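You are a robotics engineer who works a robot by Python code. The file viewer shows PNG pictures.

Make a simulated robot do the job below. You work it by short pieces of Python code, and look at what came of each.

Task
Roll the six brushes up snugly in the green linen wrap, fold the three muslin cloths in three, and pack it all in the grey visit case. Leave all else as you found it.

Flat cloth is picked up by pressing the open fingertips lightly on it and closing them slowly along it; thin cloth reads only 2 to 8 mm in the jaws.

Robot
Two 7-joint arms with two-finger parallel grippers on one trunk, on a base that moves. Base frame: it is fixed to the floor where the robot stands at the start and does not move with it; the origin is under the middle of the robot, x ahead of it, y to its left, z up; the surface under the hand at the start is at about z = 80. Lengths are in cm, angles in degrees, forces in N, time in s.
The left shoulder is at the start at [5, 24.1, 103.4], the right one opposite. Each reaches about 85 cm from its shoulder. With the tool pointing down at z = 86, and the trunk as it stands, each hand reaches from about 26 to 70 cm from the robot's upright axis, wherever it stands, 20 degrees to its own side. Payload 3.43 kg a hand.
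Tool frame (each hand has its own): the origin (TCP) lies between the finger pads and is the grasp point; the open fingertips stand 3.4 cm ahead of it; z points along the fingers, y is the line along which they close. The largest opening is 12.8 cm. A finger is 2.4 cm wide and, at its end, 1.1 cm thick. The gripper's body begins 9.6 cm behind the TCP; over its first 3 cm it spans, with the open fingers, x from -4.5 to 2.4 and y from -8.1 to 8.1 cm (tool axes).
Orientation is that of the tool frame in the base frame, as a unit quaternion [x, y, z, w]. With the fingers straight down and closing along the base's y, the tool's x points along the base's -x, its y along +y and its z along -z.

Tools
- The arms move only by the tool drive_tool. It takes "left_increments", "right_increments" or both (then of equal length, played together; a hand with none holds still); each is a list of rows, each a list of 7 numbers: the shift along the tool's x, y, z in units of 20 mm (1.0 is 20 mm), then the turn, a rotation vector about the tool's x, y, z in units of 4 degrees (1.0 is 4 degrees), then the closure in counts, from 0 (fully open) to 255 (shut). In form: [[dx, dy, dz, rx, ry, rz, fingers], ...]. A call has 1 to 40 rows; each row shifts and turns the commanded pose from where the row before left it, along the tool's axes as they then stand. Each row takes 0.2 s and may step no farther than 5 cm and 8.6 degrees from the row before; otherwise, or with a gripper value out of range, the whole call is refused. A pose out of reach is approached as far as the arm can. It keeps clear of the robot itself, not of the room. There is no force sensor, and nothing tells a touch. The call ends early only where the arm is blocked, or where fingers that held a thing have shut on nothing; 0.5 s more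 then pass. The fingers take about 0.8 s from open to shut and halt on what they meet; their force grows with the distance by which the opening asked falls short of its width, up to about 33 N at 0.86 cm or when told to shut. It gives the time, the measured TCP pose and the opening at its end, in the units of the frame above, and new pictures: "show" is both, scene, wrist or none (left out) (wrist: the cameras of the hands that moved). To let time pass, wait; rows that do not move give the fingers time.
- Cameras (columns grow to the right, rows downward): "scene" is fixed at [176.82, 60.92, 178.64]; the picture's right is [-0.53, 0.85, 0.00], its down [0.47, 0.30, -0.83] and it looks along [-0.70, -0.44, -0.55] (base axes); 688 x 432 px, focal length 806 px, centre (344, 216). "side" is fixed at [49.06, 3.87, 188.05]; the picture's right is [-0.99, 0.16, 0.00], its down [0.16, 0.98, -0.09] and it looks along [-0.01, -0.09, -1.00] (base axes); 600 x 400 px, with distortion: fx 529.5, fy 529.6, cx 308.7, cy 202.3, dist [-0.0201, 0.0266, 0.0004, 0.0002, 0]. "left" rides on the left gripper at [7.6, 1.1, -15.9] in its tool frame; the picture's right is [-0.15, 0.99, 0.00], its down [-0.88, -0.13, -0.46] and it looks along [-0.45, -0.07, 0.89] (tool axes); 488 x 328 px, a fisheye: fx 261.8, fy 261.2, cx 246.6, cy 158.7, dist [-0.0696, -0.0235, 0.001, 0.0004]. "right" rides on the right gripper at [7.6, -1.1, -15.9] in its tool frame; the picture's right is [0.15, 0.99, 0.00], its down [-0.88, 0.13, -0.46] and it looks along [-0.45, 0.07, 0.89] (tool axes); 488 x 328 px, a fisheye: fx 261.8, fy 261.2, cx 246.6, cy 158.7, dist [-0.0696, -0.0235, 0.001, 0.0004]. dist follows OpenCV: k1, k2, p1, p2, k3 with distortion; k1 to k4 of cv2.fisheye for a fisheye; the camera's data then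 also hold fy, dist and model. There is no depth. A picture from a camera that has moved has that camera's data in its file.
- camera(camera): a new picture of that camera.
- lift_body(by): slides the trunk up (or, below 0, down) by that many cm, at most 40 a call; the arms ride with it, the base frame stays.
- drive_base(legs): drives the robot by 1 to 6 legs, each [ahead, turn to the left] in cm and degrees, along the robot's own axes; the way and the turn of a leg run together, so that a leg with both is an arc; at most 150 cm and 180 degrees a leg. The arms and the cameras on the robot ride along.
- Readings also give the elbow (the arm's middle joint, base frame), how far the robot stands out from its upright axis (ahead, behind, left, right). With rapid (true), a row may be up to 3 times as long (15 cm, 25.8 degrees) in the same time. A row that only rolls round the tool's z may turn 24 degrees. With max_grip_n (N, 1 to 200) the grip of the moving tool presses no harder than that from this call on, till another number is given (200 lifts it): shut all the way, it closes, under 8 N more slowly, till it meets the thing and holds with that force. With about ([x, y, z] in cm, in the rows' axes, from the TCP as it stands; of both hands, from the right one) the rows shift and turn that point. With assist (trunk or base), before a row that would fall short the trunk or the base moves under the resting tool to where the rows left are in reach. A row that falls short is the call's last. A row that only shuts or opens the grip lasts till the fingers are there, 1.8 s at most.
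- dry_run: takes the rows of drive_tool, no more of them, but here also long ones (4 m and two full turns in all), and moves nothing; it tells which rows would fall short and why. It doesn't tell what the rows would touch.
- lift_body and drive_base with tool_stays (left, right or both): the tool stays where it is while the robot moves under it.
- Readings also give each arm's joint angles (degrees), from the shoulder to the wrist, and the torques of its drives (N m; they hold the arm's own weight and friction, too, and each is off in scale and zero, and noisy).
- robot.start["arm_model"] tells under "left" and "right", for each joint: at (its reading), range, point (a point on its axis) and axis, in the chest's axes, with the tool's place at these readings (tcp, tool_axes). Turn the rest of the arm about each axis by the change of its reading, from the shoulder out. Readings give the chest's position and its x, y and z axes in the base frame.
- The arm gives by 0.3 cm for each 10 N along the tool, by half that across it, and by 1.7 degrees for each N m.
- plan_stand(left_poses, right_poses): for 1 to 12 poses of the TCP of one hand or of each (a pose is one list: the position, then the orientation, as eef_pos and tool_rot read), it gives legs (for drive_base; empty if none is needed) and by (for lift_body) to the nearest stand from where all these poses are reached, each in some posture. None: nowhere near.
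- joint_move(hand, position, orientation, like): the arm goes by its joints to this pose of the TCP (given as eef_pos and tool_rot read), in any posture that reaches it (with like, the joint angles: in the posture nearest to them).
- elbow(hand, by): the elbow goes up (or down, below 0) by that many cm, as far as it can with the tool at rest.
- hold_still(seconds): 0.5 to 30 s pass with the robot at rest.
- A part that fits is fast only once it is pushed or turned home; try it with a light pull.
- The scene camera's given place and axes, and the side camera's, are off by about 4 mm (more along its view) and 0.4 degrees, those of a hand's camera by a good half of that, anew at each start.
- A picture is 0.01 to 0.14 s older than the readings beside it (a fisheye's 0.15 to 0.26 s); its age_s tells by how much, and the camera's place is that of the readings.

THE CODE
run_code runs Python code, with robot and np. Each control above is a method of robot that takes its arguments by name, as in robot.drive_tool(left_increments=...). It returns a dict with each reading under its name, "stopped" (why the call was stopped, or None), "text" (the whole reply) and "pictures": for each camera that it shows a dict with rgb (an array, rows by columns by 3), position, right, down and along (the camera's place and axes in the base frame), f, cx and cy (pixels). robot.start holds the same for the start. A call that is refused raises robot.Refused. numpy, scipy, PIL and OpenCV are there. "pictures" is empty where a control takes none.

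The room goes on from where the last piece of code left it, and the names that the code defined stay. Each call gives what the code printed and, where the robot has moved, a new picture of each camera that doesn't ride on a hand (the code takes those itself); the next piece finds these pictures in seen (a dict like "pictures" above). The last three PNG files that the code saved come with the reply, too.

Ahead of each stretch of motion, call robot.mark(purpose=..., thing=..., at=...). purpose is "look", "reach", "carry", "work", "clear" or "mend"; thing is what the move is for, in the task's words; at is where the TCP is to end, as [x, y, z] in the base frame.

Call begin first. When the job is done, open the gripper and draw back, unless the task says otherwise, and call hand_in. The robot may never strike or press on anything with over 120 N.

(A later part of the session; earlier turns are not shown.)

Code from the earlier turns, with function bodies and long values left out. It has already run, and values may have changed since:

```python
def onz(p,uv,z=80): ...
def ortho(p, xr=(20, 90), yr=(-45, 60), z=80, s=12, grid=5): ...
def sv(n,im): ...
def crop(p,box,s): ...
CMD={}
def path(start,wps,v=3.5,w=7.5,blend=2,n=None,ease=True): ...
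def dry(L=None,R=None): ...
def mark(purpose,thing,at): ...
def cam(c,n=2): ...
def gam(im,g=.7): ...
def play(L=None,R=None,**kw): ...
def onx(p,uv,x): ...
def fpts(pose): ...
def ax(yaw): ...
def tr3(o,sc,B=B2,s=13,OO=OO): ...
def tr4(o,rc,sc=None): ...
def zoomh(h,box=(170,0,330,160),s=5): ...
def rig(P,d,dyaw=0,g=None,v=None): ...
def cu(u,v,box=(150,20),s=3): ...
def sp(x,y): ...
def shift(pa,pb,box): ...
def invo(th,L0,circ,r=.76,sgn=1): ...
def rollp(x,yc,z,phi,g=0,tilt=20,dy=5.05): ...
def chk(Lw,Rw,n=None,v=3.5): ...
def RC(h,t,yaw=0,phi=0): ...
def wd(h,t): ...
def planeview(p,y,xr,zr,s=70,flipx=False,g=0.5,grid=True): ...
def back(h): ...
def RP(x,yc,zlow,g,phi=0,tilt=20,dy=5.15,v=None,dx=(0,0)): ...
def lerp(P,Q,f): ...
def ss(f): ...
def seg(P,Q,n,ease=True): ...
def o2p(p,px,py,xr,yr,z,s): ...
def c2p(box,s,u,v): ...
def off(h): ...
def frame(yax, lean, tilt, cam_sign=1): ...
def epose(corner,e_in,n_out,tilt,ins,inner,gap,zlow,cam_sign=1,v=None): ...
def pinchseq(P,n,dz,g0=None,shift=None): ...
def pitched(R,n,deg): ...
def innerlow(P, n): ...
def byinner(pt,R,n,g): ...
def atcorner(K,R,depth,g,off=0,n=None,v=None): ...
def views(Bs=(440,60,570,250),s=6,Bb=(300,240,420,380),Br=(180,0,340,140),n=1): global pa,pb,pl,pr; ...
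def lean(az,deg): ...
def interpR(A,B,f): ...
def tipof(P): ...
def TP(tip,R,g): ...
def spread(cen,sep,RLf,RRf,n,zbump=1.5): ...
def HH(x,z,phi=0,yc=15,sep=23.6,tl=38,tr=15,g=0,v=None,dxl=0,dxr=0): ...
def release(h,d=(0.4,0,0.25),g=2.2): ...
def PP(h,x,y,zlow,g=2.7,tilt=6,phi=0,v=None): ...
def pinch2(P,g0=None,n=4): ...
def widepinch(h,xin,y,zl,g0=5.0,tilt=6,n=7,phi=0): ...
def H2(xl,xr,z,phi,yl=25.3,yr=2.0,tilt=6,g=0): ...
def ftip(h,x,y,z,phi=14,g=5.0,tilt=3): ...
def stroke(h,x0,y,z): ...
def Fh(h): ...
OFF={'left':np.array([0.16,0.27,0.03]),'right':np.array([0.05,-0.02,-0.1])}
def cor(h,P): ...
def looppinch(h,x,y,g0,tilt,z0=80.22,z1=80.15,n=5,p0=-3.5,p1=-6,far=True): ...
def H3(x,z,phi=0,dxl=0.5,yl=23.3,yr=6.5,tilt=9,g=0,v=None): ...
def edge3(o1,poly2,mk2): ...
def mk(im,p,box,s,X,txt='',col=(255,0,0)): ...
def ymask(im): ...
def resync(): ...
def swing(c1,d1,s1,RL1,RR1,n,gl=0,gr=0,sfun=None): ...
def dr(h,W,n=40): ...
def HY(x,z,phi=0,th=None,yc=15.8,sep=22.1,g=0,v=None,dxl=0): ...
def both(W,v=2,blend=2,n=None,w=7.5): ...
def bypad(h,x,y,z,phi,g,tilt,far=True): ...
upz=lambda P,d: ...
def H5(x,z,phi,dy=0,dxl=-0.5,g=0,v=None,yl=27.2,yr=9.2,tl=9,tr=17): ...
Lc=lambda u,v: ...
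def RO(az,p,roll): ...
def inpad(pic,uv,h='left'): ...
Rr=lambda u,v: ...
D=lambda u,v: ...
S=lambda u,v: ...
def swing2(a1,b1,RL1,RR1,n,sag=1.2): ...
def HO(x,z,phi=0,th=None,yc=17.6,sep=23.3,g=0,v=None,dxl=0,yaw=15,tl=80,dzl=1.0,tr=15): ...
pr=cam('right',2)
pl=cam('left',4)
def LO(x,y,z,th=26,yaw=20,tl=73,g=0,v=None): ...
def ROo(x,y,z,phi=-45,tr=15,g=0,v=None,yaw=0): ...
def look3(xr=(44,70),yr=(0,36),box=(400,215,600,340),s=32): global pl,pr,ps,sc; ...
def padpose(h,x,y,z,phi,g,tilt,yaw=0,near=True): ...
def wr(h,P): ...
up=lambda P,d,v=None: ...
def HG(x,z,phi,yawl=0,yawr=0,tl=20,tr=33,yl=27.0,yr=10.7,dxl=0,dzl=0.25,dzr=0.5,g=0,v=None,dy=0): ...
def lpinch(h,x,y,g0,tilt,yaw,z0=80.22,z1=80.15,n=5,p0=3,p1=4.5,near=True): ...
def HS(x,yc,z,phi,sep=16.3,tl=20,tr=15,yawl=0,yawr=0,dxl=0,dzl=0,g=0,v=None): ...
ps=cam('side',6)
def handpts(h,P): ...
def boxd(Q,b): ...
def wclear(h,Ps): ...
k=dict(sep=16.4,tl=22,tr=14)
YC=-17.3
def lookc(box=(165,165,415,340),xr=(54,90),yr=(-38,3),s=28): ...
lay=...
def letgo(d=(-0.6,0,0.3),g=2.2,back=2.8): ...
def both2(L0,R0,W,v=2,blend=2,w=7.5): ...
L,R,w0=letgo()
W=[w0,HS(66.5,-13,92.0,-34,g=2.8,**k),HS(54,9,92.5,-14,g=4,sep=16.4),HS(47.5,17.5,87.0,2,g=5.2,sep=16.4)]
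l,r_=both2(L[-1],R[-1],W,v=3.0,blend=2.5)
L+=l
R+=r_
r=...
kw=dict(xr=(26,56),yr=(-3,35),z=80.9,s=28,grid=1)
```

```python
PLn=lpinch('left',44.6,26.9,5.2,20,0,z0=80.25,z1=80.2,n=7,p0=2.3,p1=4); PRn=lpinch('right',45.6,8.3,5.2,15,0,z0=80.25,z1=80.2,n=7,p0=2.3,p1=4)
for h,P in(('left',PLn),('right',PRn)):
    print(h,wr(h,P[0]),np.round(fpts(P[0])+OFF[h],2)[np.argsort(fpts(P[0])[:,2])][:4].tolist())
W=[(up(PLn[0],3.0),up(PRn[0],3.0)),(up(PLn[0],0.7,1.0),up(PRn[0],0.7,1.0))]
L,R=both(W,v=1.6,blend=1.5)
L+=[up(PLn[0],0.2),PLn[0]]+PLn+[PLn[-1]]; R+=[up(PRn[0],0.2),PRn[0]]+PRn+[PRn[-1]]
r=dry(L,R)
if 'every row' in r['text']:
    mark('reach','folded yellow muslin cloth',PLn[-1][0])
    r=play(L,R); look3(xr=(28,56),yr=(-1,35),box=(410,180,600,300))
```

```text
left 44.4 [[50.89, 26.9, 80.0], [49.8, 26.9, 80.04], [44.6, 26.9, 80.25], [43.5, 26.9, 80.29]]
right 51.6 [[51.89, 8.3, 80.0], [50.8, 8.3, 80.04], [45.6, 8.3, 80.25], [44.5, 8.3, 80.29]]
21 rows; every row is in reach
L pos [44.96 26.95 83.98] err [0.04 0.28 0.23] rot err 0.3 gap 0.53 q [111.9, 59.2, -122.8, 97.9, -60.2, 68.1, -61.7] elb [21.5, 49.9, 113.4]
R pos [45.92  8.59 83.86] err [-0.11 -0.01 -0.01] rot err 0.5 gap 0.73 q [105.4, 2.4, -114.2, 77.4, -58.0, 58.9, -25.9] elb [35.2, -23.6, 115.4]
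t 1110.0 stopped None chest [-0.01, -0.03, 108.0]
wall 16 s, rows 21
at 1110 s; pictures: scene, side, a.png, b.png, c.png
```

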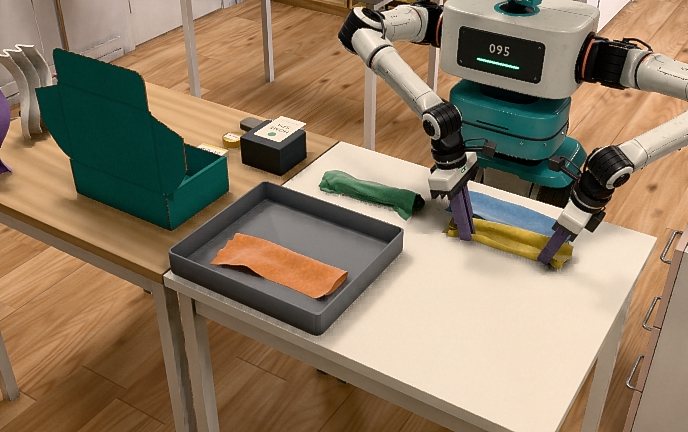

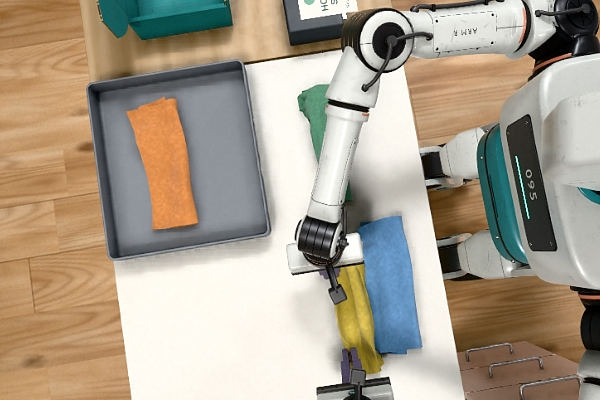

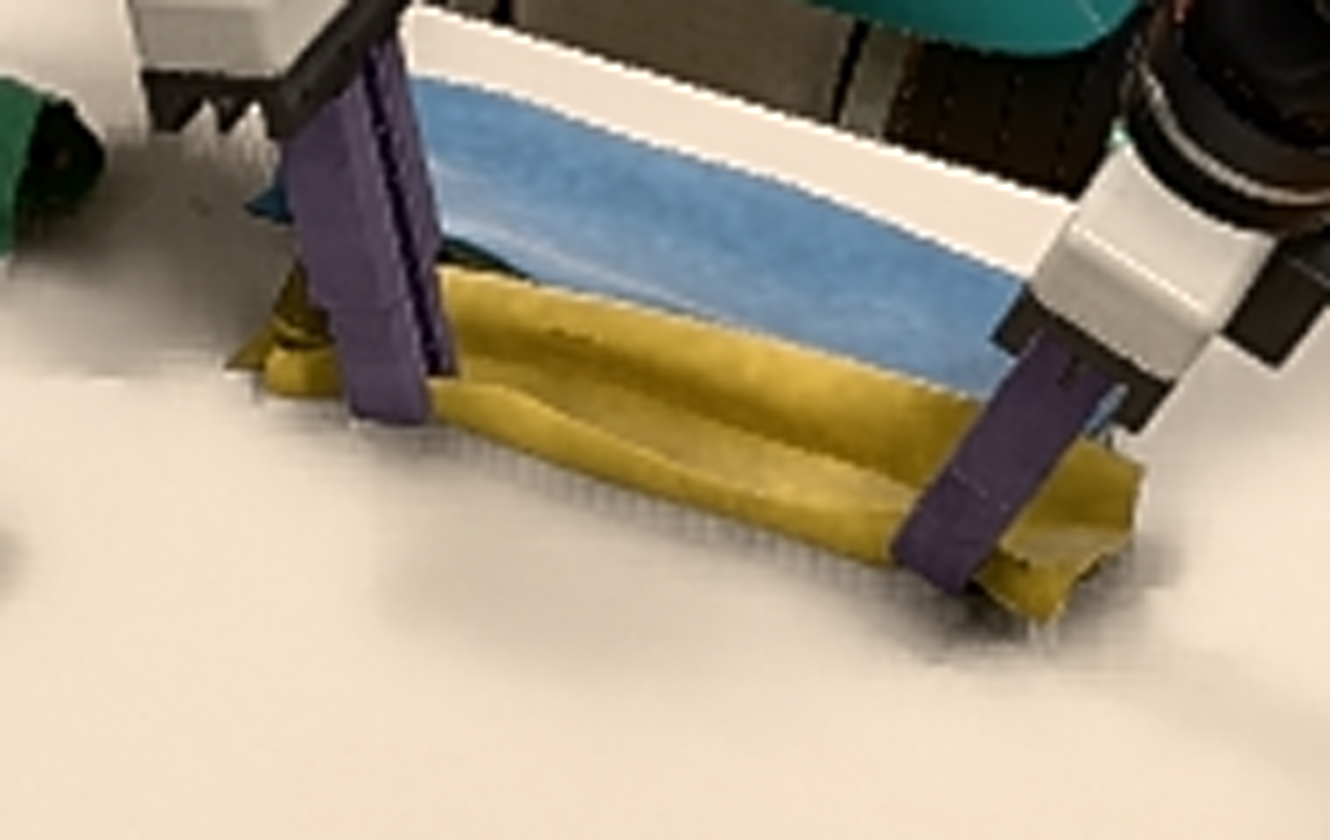

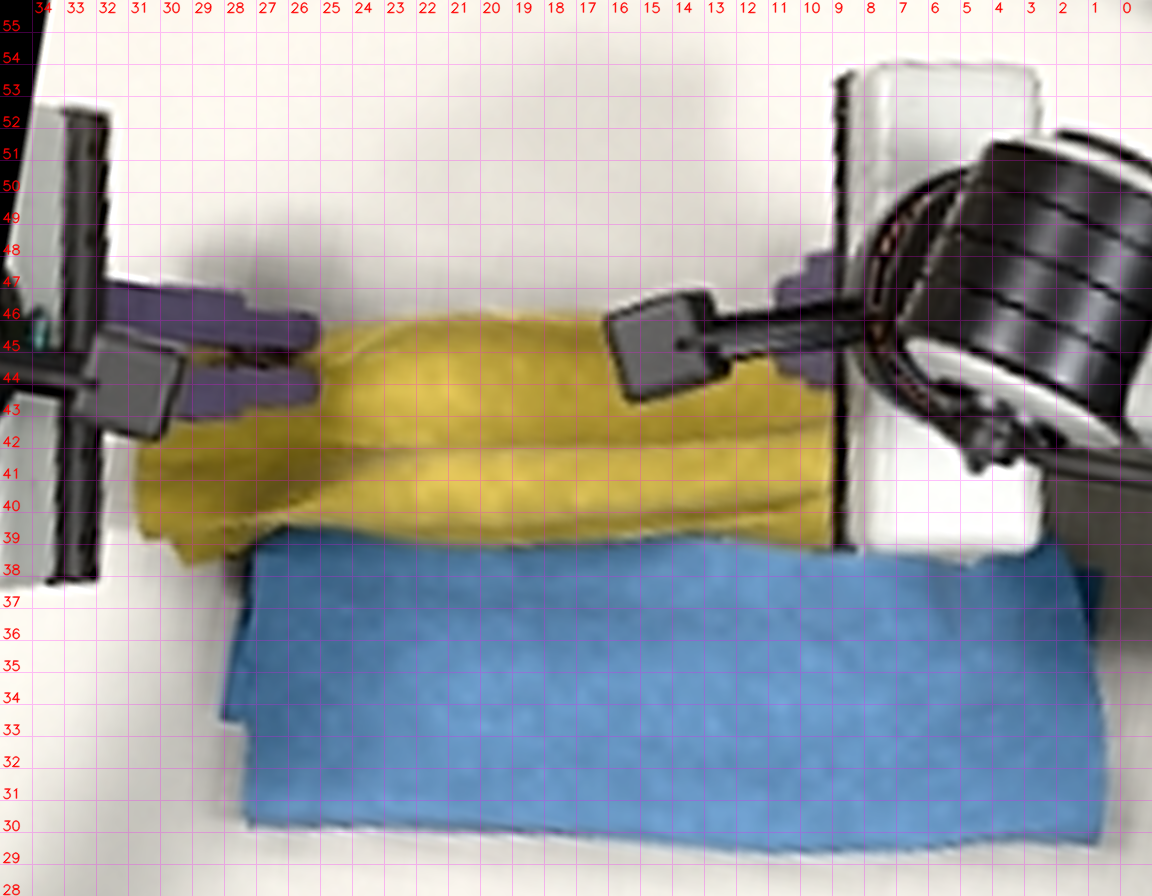

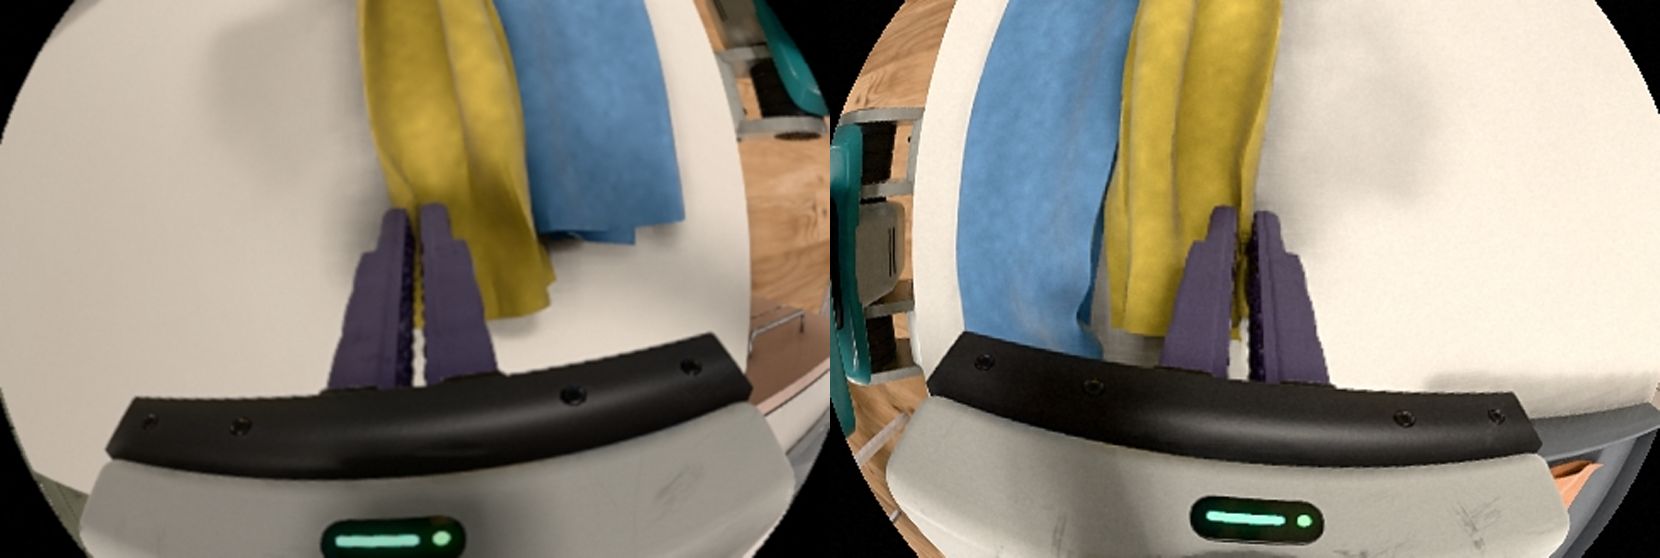

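```python
tL=tipof(CMD['left'])+OFF['left']; tR=tipof(CMD['right'])+OFF['right']; print(tL,tR)
yc=(tL[1]+tR[1])/2; sep=tL[1]-tR[1]; print(yc,sep)
W=[HS(46.1,yc,83.3,1,sep=sep,dxl=-0.9,v=0.9),HS(47.3,yc,87.5,-4,sep=sep+0.2,dxl=-0.5,v=1.3),HS(49.5,yc-0.5,91.5,-10,sep=sep+0.2)]
L,R=both(W,v=1.5,blend=2)
r=dry(L,R)
if 'every row' in r['text']:
    mark('carry','folded yellow muslin cloth',L[-1][0])
    r=play(L,R); look3(xr=(28,56),yr=(-1,35),box=(410,165,600,300))
```

```text
[44.85 25.77 80.59] [45.85  9.46 80.49]
17.615739923301895 16.313257863510024
12 rows; every row is in reach
L pos [48.82 26.58 94.69] err [0.03 0.31 0.07] rot err 0.5 gap 0.21 q [123.0, 60.9, -117.3, 99.7, -62.7, 70.6, -58.9] elb [19.5, 50.3, 116.2]
R pos [48.74  7.99 94.76] err [-0.14 -0.01 -0.07] rot err 0.2 gap 0.65 q [119.7, 4.9, -111.8, 82.5, -61.1, 59.9, -21.8] elb [32.3, -24.9, 122.7]
t 1112.9 stopped None chest [0.0, -0.0, 107.92]
wall 15 s, rows 12
at 1114 s; pictures: scene, side, a.png, b.png, c.png
```

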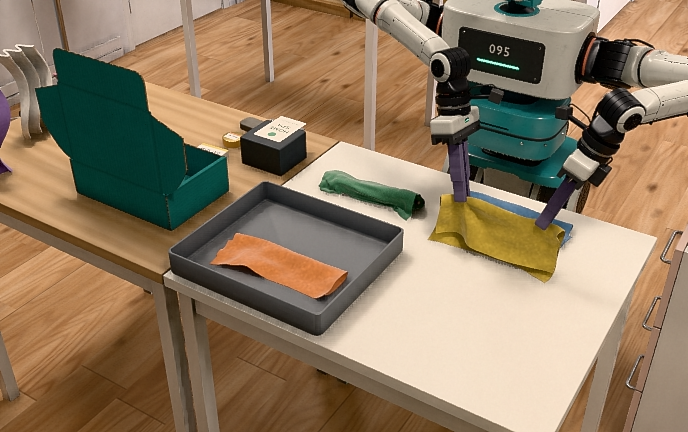

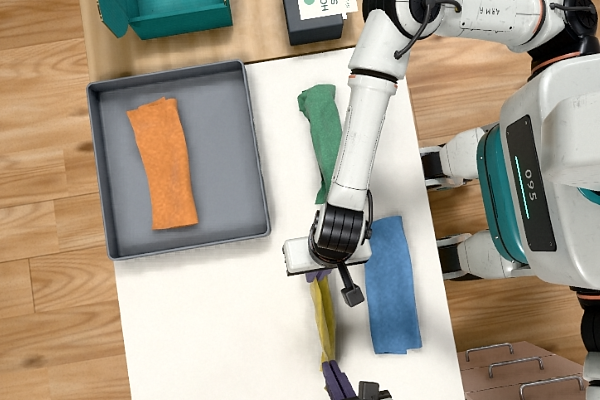

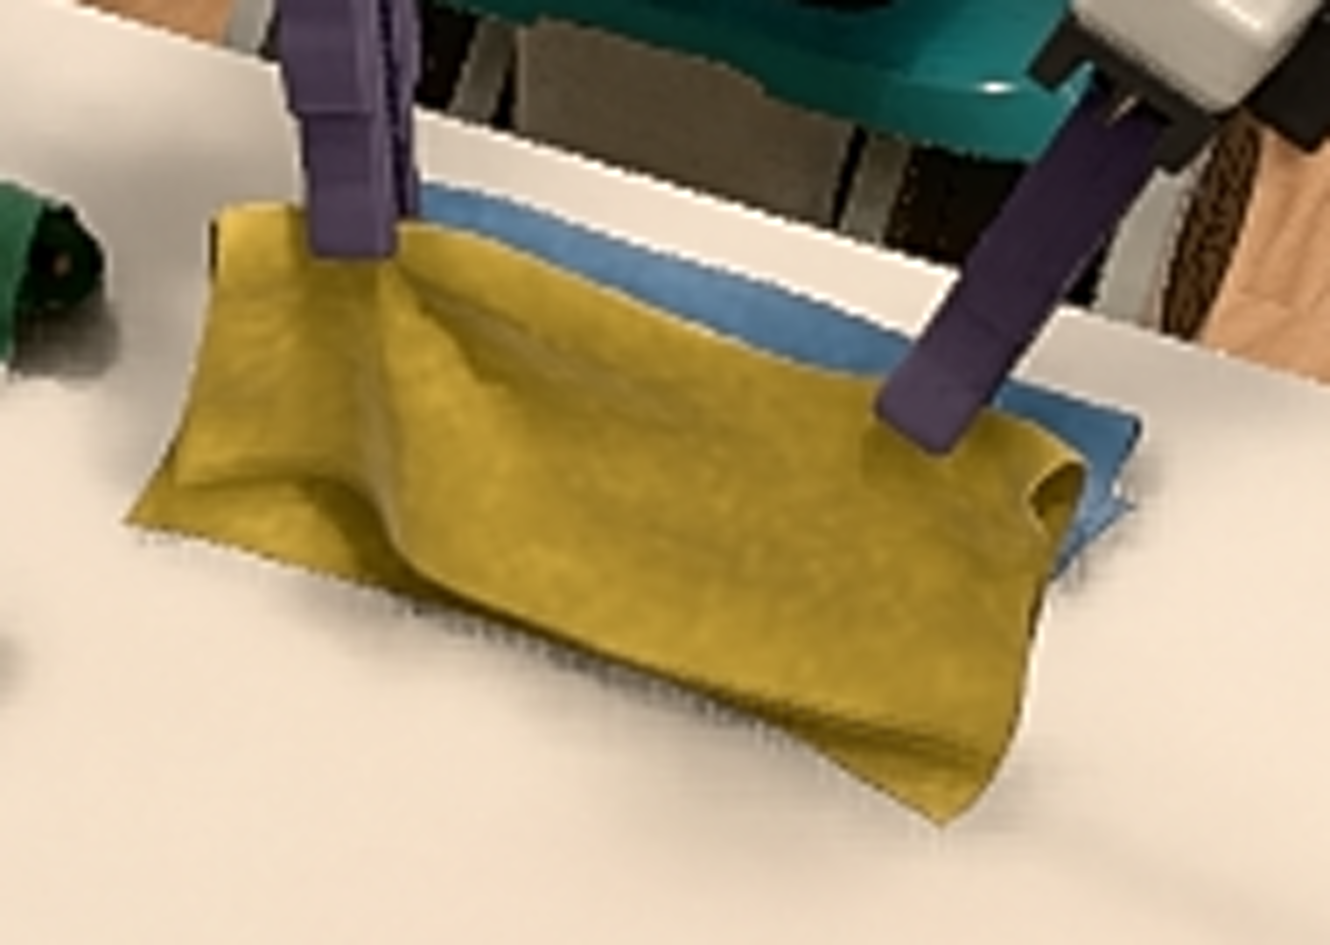

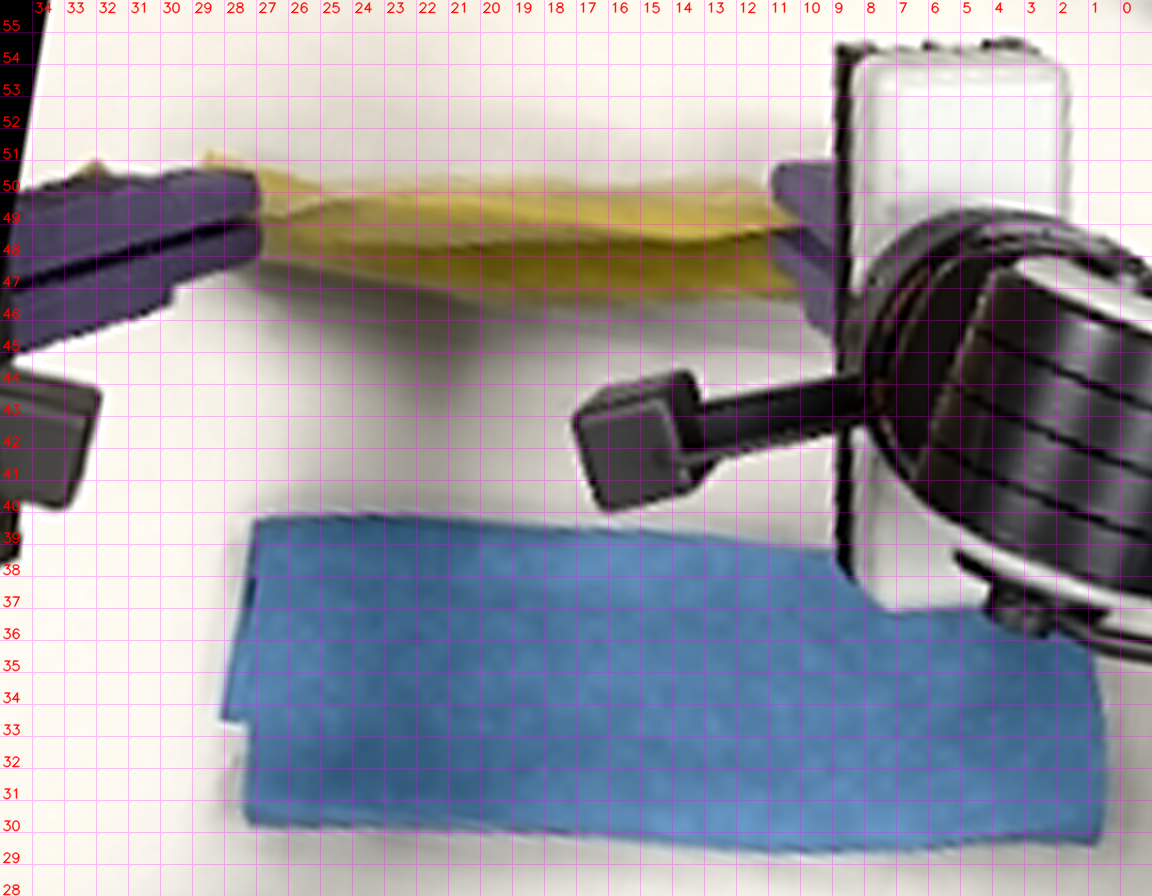

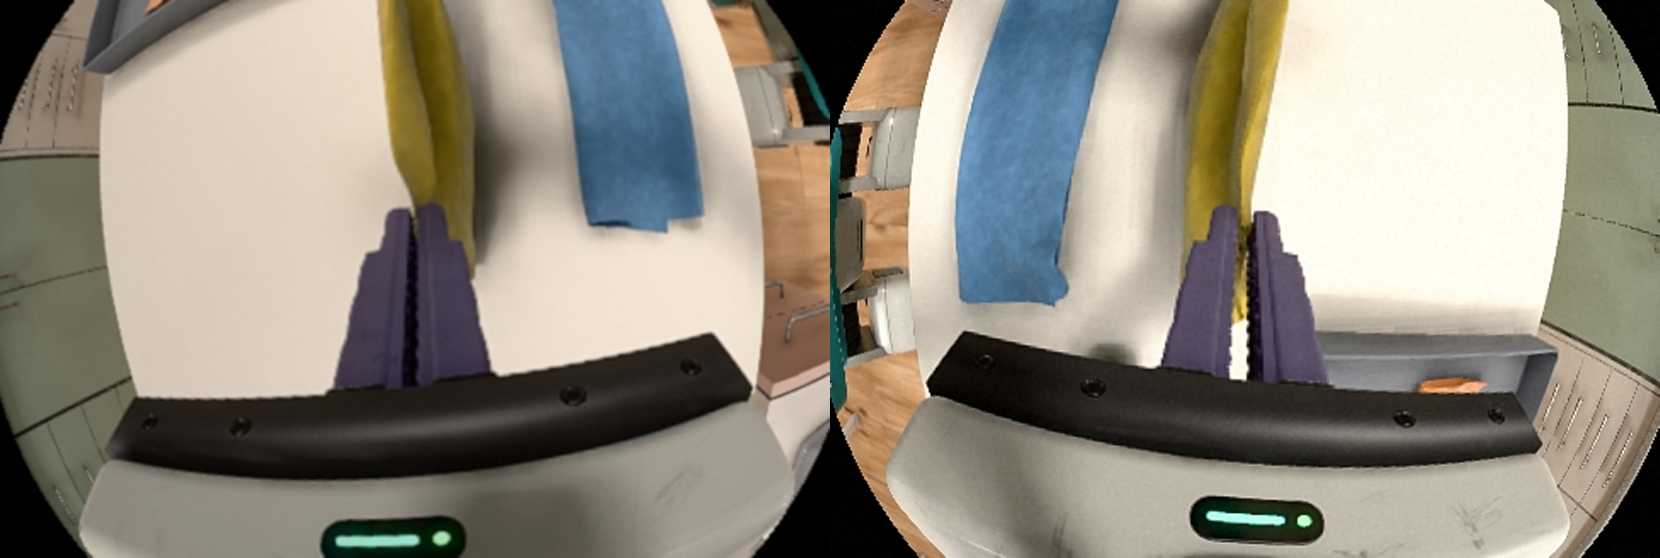

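```python
sc=cam('scene',8); ps=cam('side',4); pl=cam('left',4); pr=cam('right',4)
box=(410,165,600,300)
sv('a.png',gam(crop(sc,box,7),0.75) if True else None)
for nm,(u,v),x in [('flapR',(178,483),50),('flap9',(330,480),50),('flap12',(420,565),51),('flap18',(640,650),50.3),('flap24',(850,720),49.6),('flapL',(1000,752),50),('topR',(220,210),49.3),('topL',(1082,462),49),('topmid',(700,318),48.6)]:
    q=c2p(box,7,u,v); print(nm,np.round(onx(sc,q,x),2))
for nm,(u,v) in [('footR',(126,521)),('foot12',(400,598)),('foot20',(700,700)),('footL',(942,824))]:
    q=c2p(box,7,u,v); print(nm,np.round(onz(sc,q,80.2),2))
sv('b.png',np.hstack([gam(crop(pl,(170,0,350,200),4),0.8),gam(crop(pr,(150,0,330,200),4),0.8)]))
```

```text
flapR [50.    3.97 81.87]
flap9 [50.    8.81 83.78]
flap12 [51.   12.26 82.64]
flap18 [50.3  18.92 81.77]
flap24 [49.6  25.07 81.3 ]
flapL [50.   29.5  82.24]
topR [49.3   4.3  91.26]
topL [49.   30.01 91.69]
topmid [48.6  18.77 92.19]
footR [50.43  2.57 80.2 ]
foot12 [49.62 11.22 80.2 ]
foot20 [49.56 20.66 80.2 ]
footL [51.33 28.61 80.2 ]
at 1115 s; pictures: a.png, b.png
```

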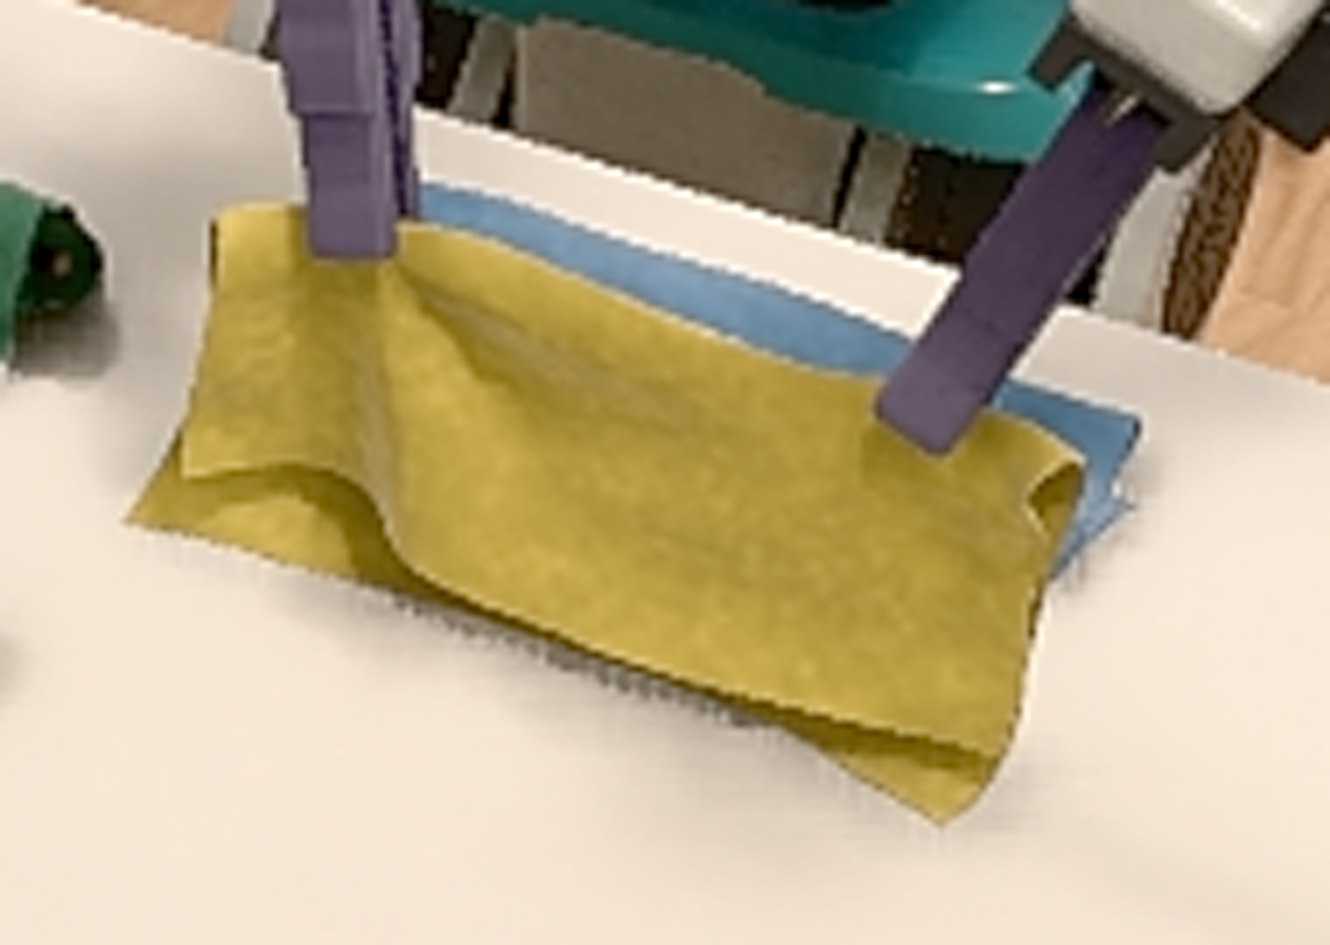

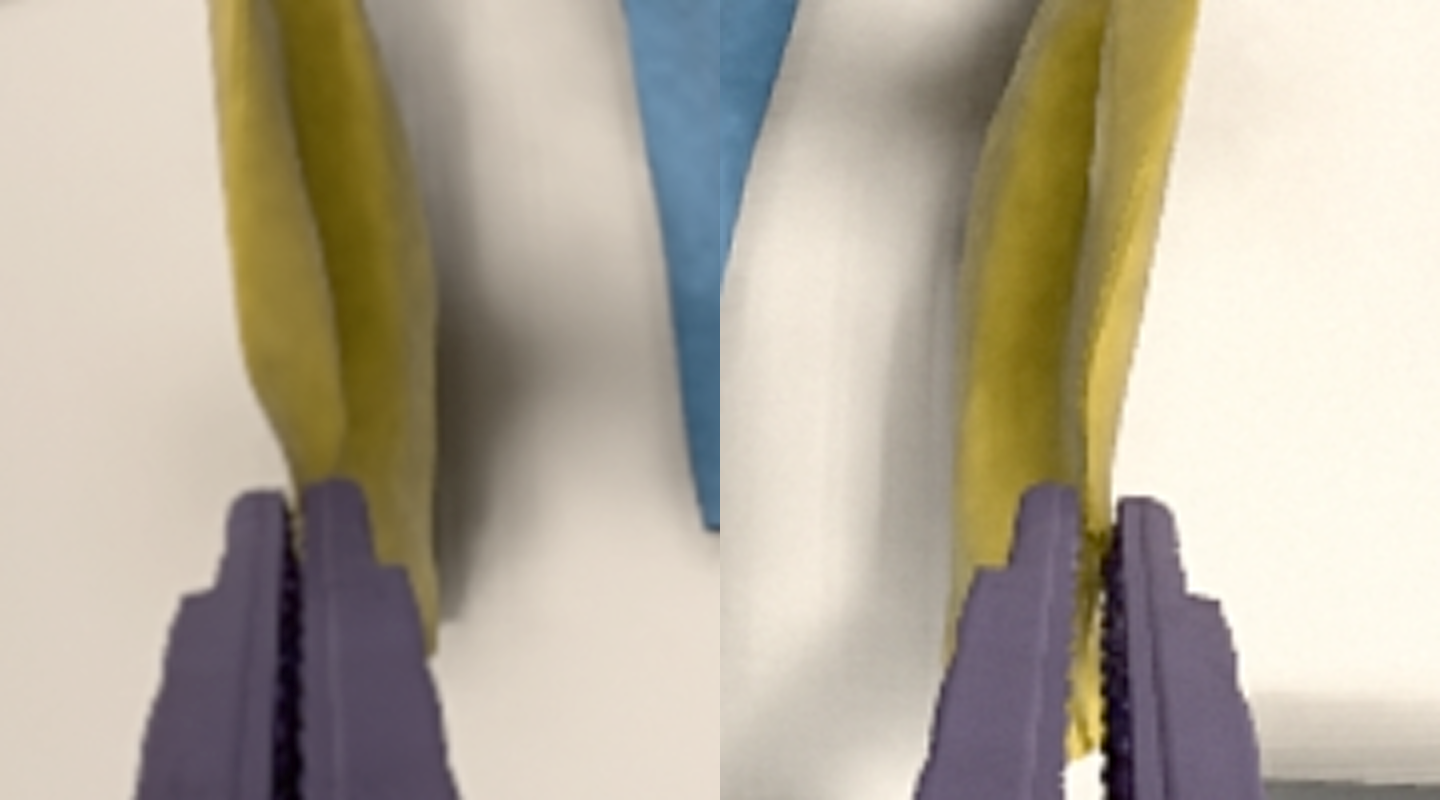

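```python
kk=dict(sep=sep+0.2)
Y=18.6
W=[HS(53.5,18.0,96.0,-12,**kk),HS(57.5,Y,96.3,-14,**kk),HS(57.6,Y,94.3,-15,v=1.3,**kk),HS(56.4,Y,92.6,-16,v=1.5,**kk),HS(54.3,Y,90.9,-18,v=1.5,**kk),HS(50.8,Y,88.6,-22,**kk),HS(47.6,Y,85.1,-27,**kk),HS(46.0,Y,82.2,-30,v=1.2,**kk)]
L,R=both(W,v=1.8,blend=2)
print(wclear('right',R))
r=dry(L,R)
if 'every row' in r['text']:
    mark('mend','yellow muslin cloth: lay it out to refold',L[-1][0])
    r=play(L,R); look3(xr=(36,64),yr=(-1,35),box=(400,195,600,325))
```

```text
(np.float64(10.35), 12, np.float64(81.29))
21 rows; every row is in reach
L pos [44.18 27.99 85.04] err [-0.06  0.24  0.1 ] rot err 0.3 gap 0.21 q [114.6, 83.5, -123.7, 127.0, -98.8, 46.1, -50.2] elb [10.1, 54.7, 109.1]
R pos [44.16  9.47 84.99] err [-0.15 -0.01 -0.15] rot err 0.3 gap 0.63 q [125.2, -6.3, -126.8, 107.8, -107.1, 39.4, 31.9] elb [30.7, -19.1, 124.7]
t 1119.6 stopped None chest [0.0, -0.0, 107.99]
wall 23 s, rows 21
at 1120 s; pictures: scene, side, a.png, b.png, c.png
```

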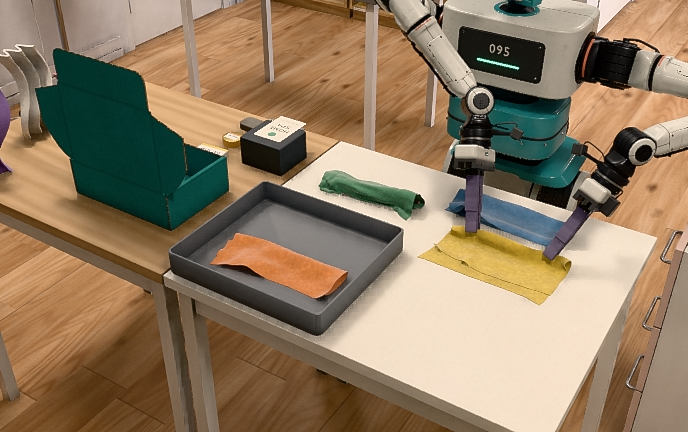

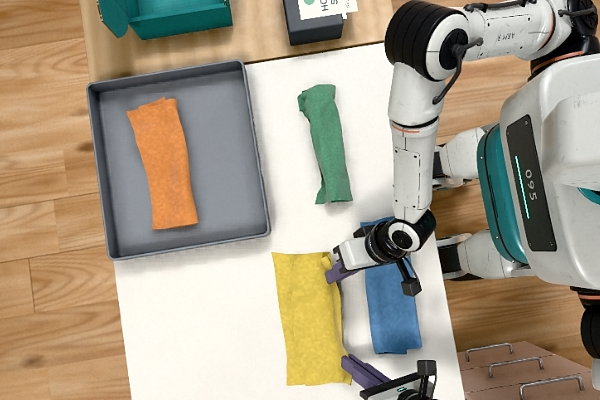

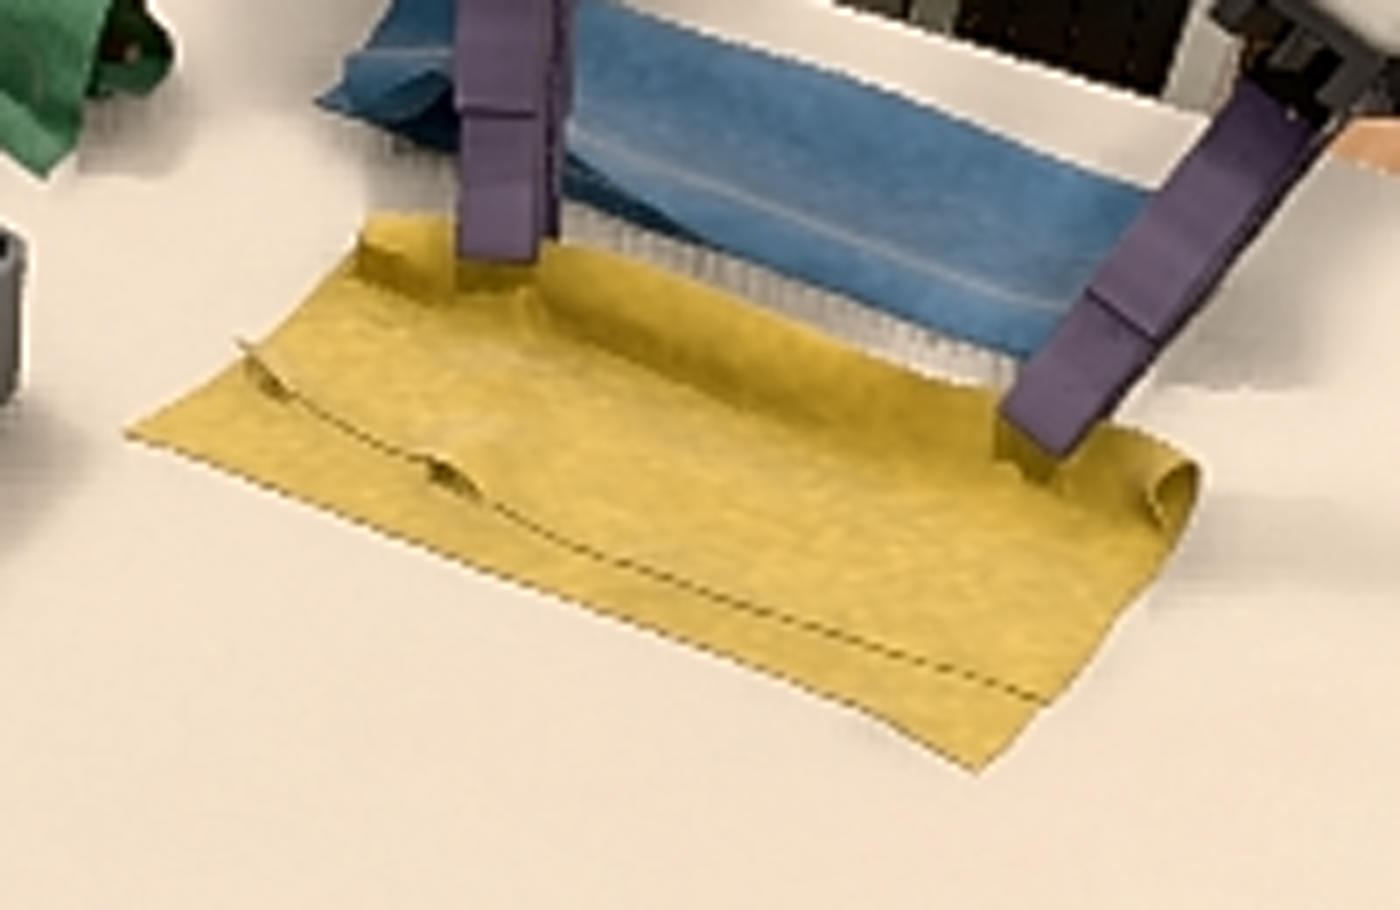

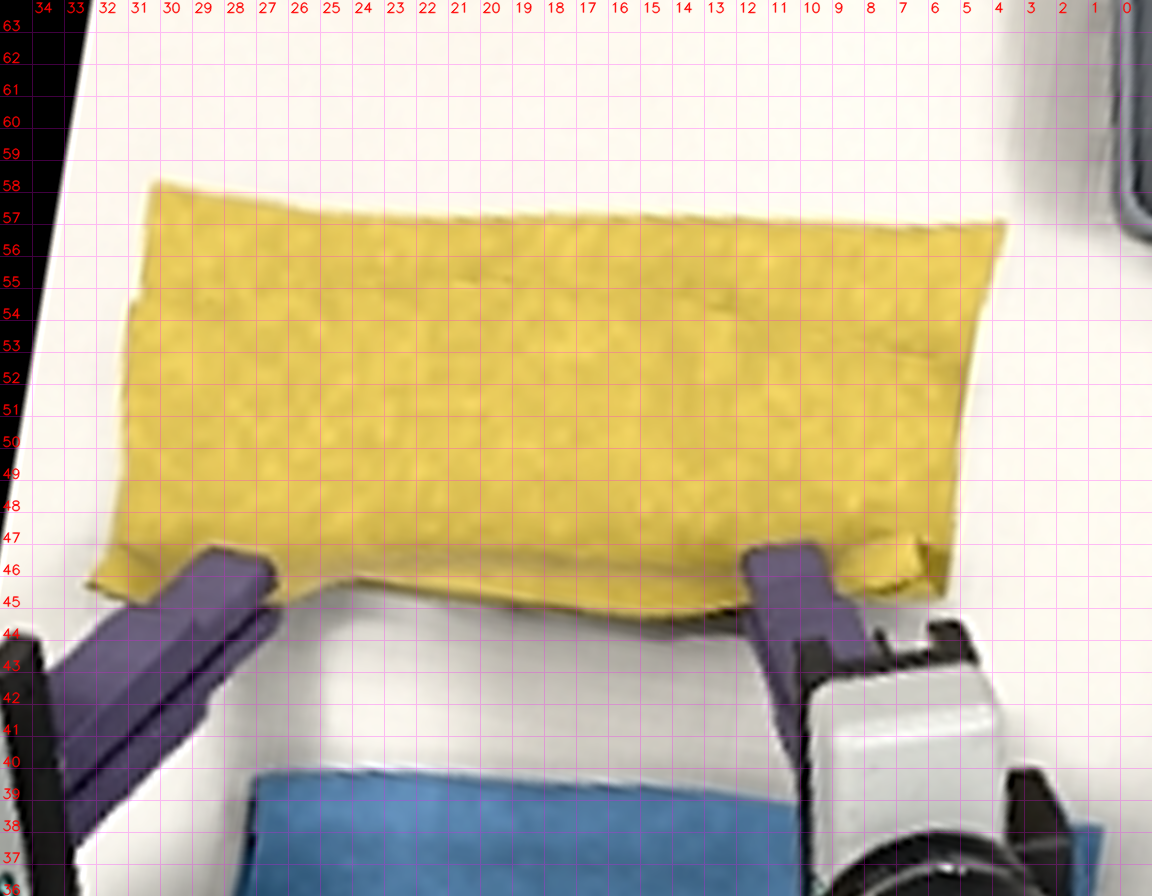

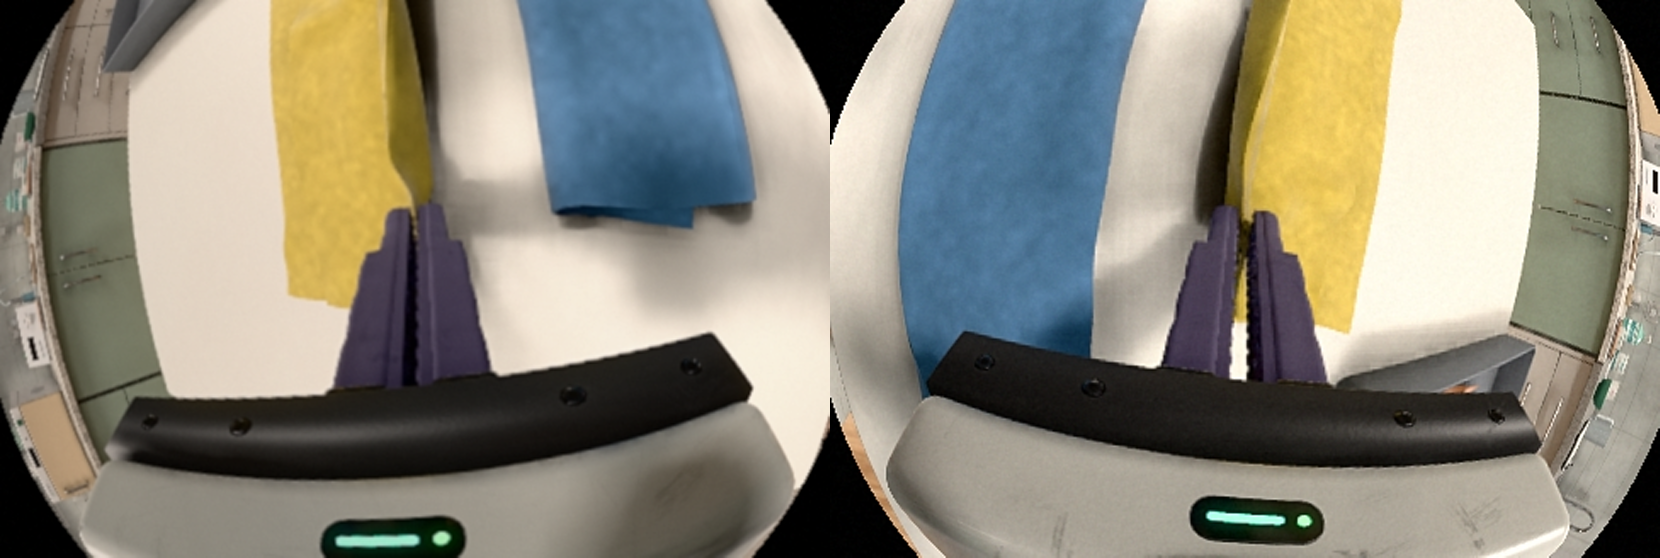

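```python
L,R,w0=letgo(d=(-0.6,0,0.25),back=2.2)
W=[w0,HS(44.5,Y,85.3,-10,g=5.0,sep=16.4)]
l,r_=both2(L[-1],R[-1],W,v=1.5,blend=2); L+=l; R+=r_
r=dry(L,R)
if 'every row' in r['text']:
    mark('mend','yellow muslin cloth: take the fold anew',L[-1][0])
    r=play(L,R); look3(xr=(36,64),yr=(-1,35),box=(400,195,600,325))
```

```text
11 rows; every row is in reach
L pos [43.76 27.97 88.51] err [-0.03  0.28  0.09] rot err 0.3 gap 5.04 q [116.9, 72.3, -116.8, 112.9, -72.4, 66.3, -56.1] elb [15.3, 53.1, 112.2]
R pos [43.64  9.62 88.51] err [-0.24  0.08 -0.12] rot err 0.3 gap 5.04 q [118.3, 2.6, -115.6, 94.5, -69.8, 50.0, -7.2] elb [32.7, -23.7, 122.0]
t 1122.2 stopped None chest [0.0, 0.02, 107.99]
wall 9 s, rows 11
at 1122 s; pictures: scene, side, a.png, b.png, c.png
```

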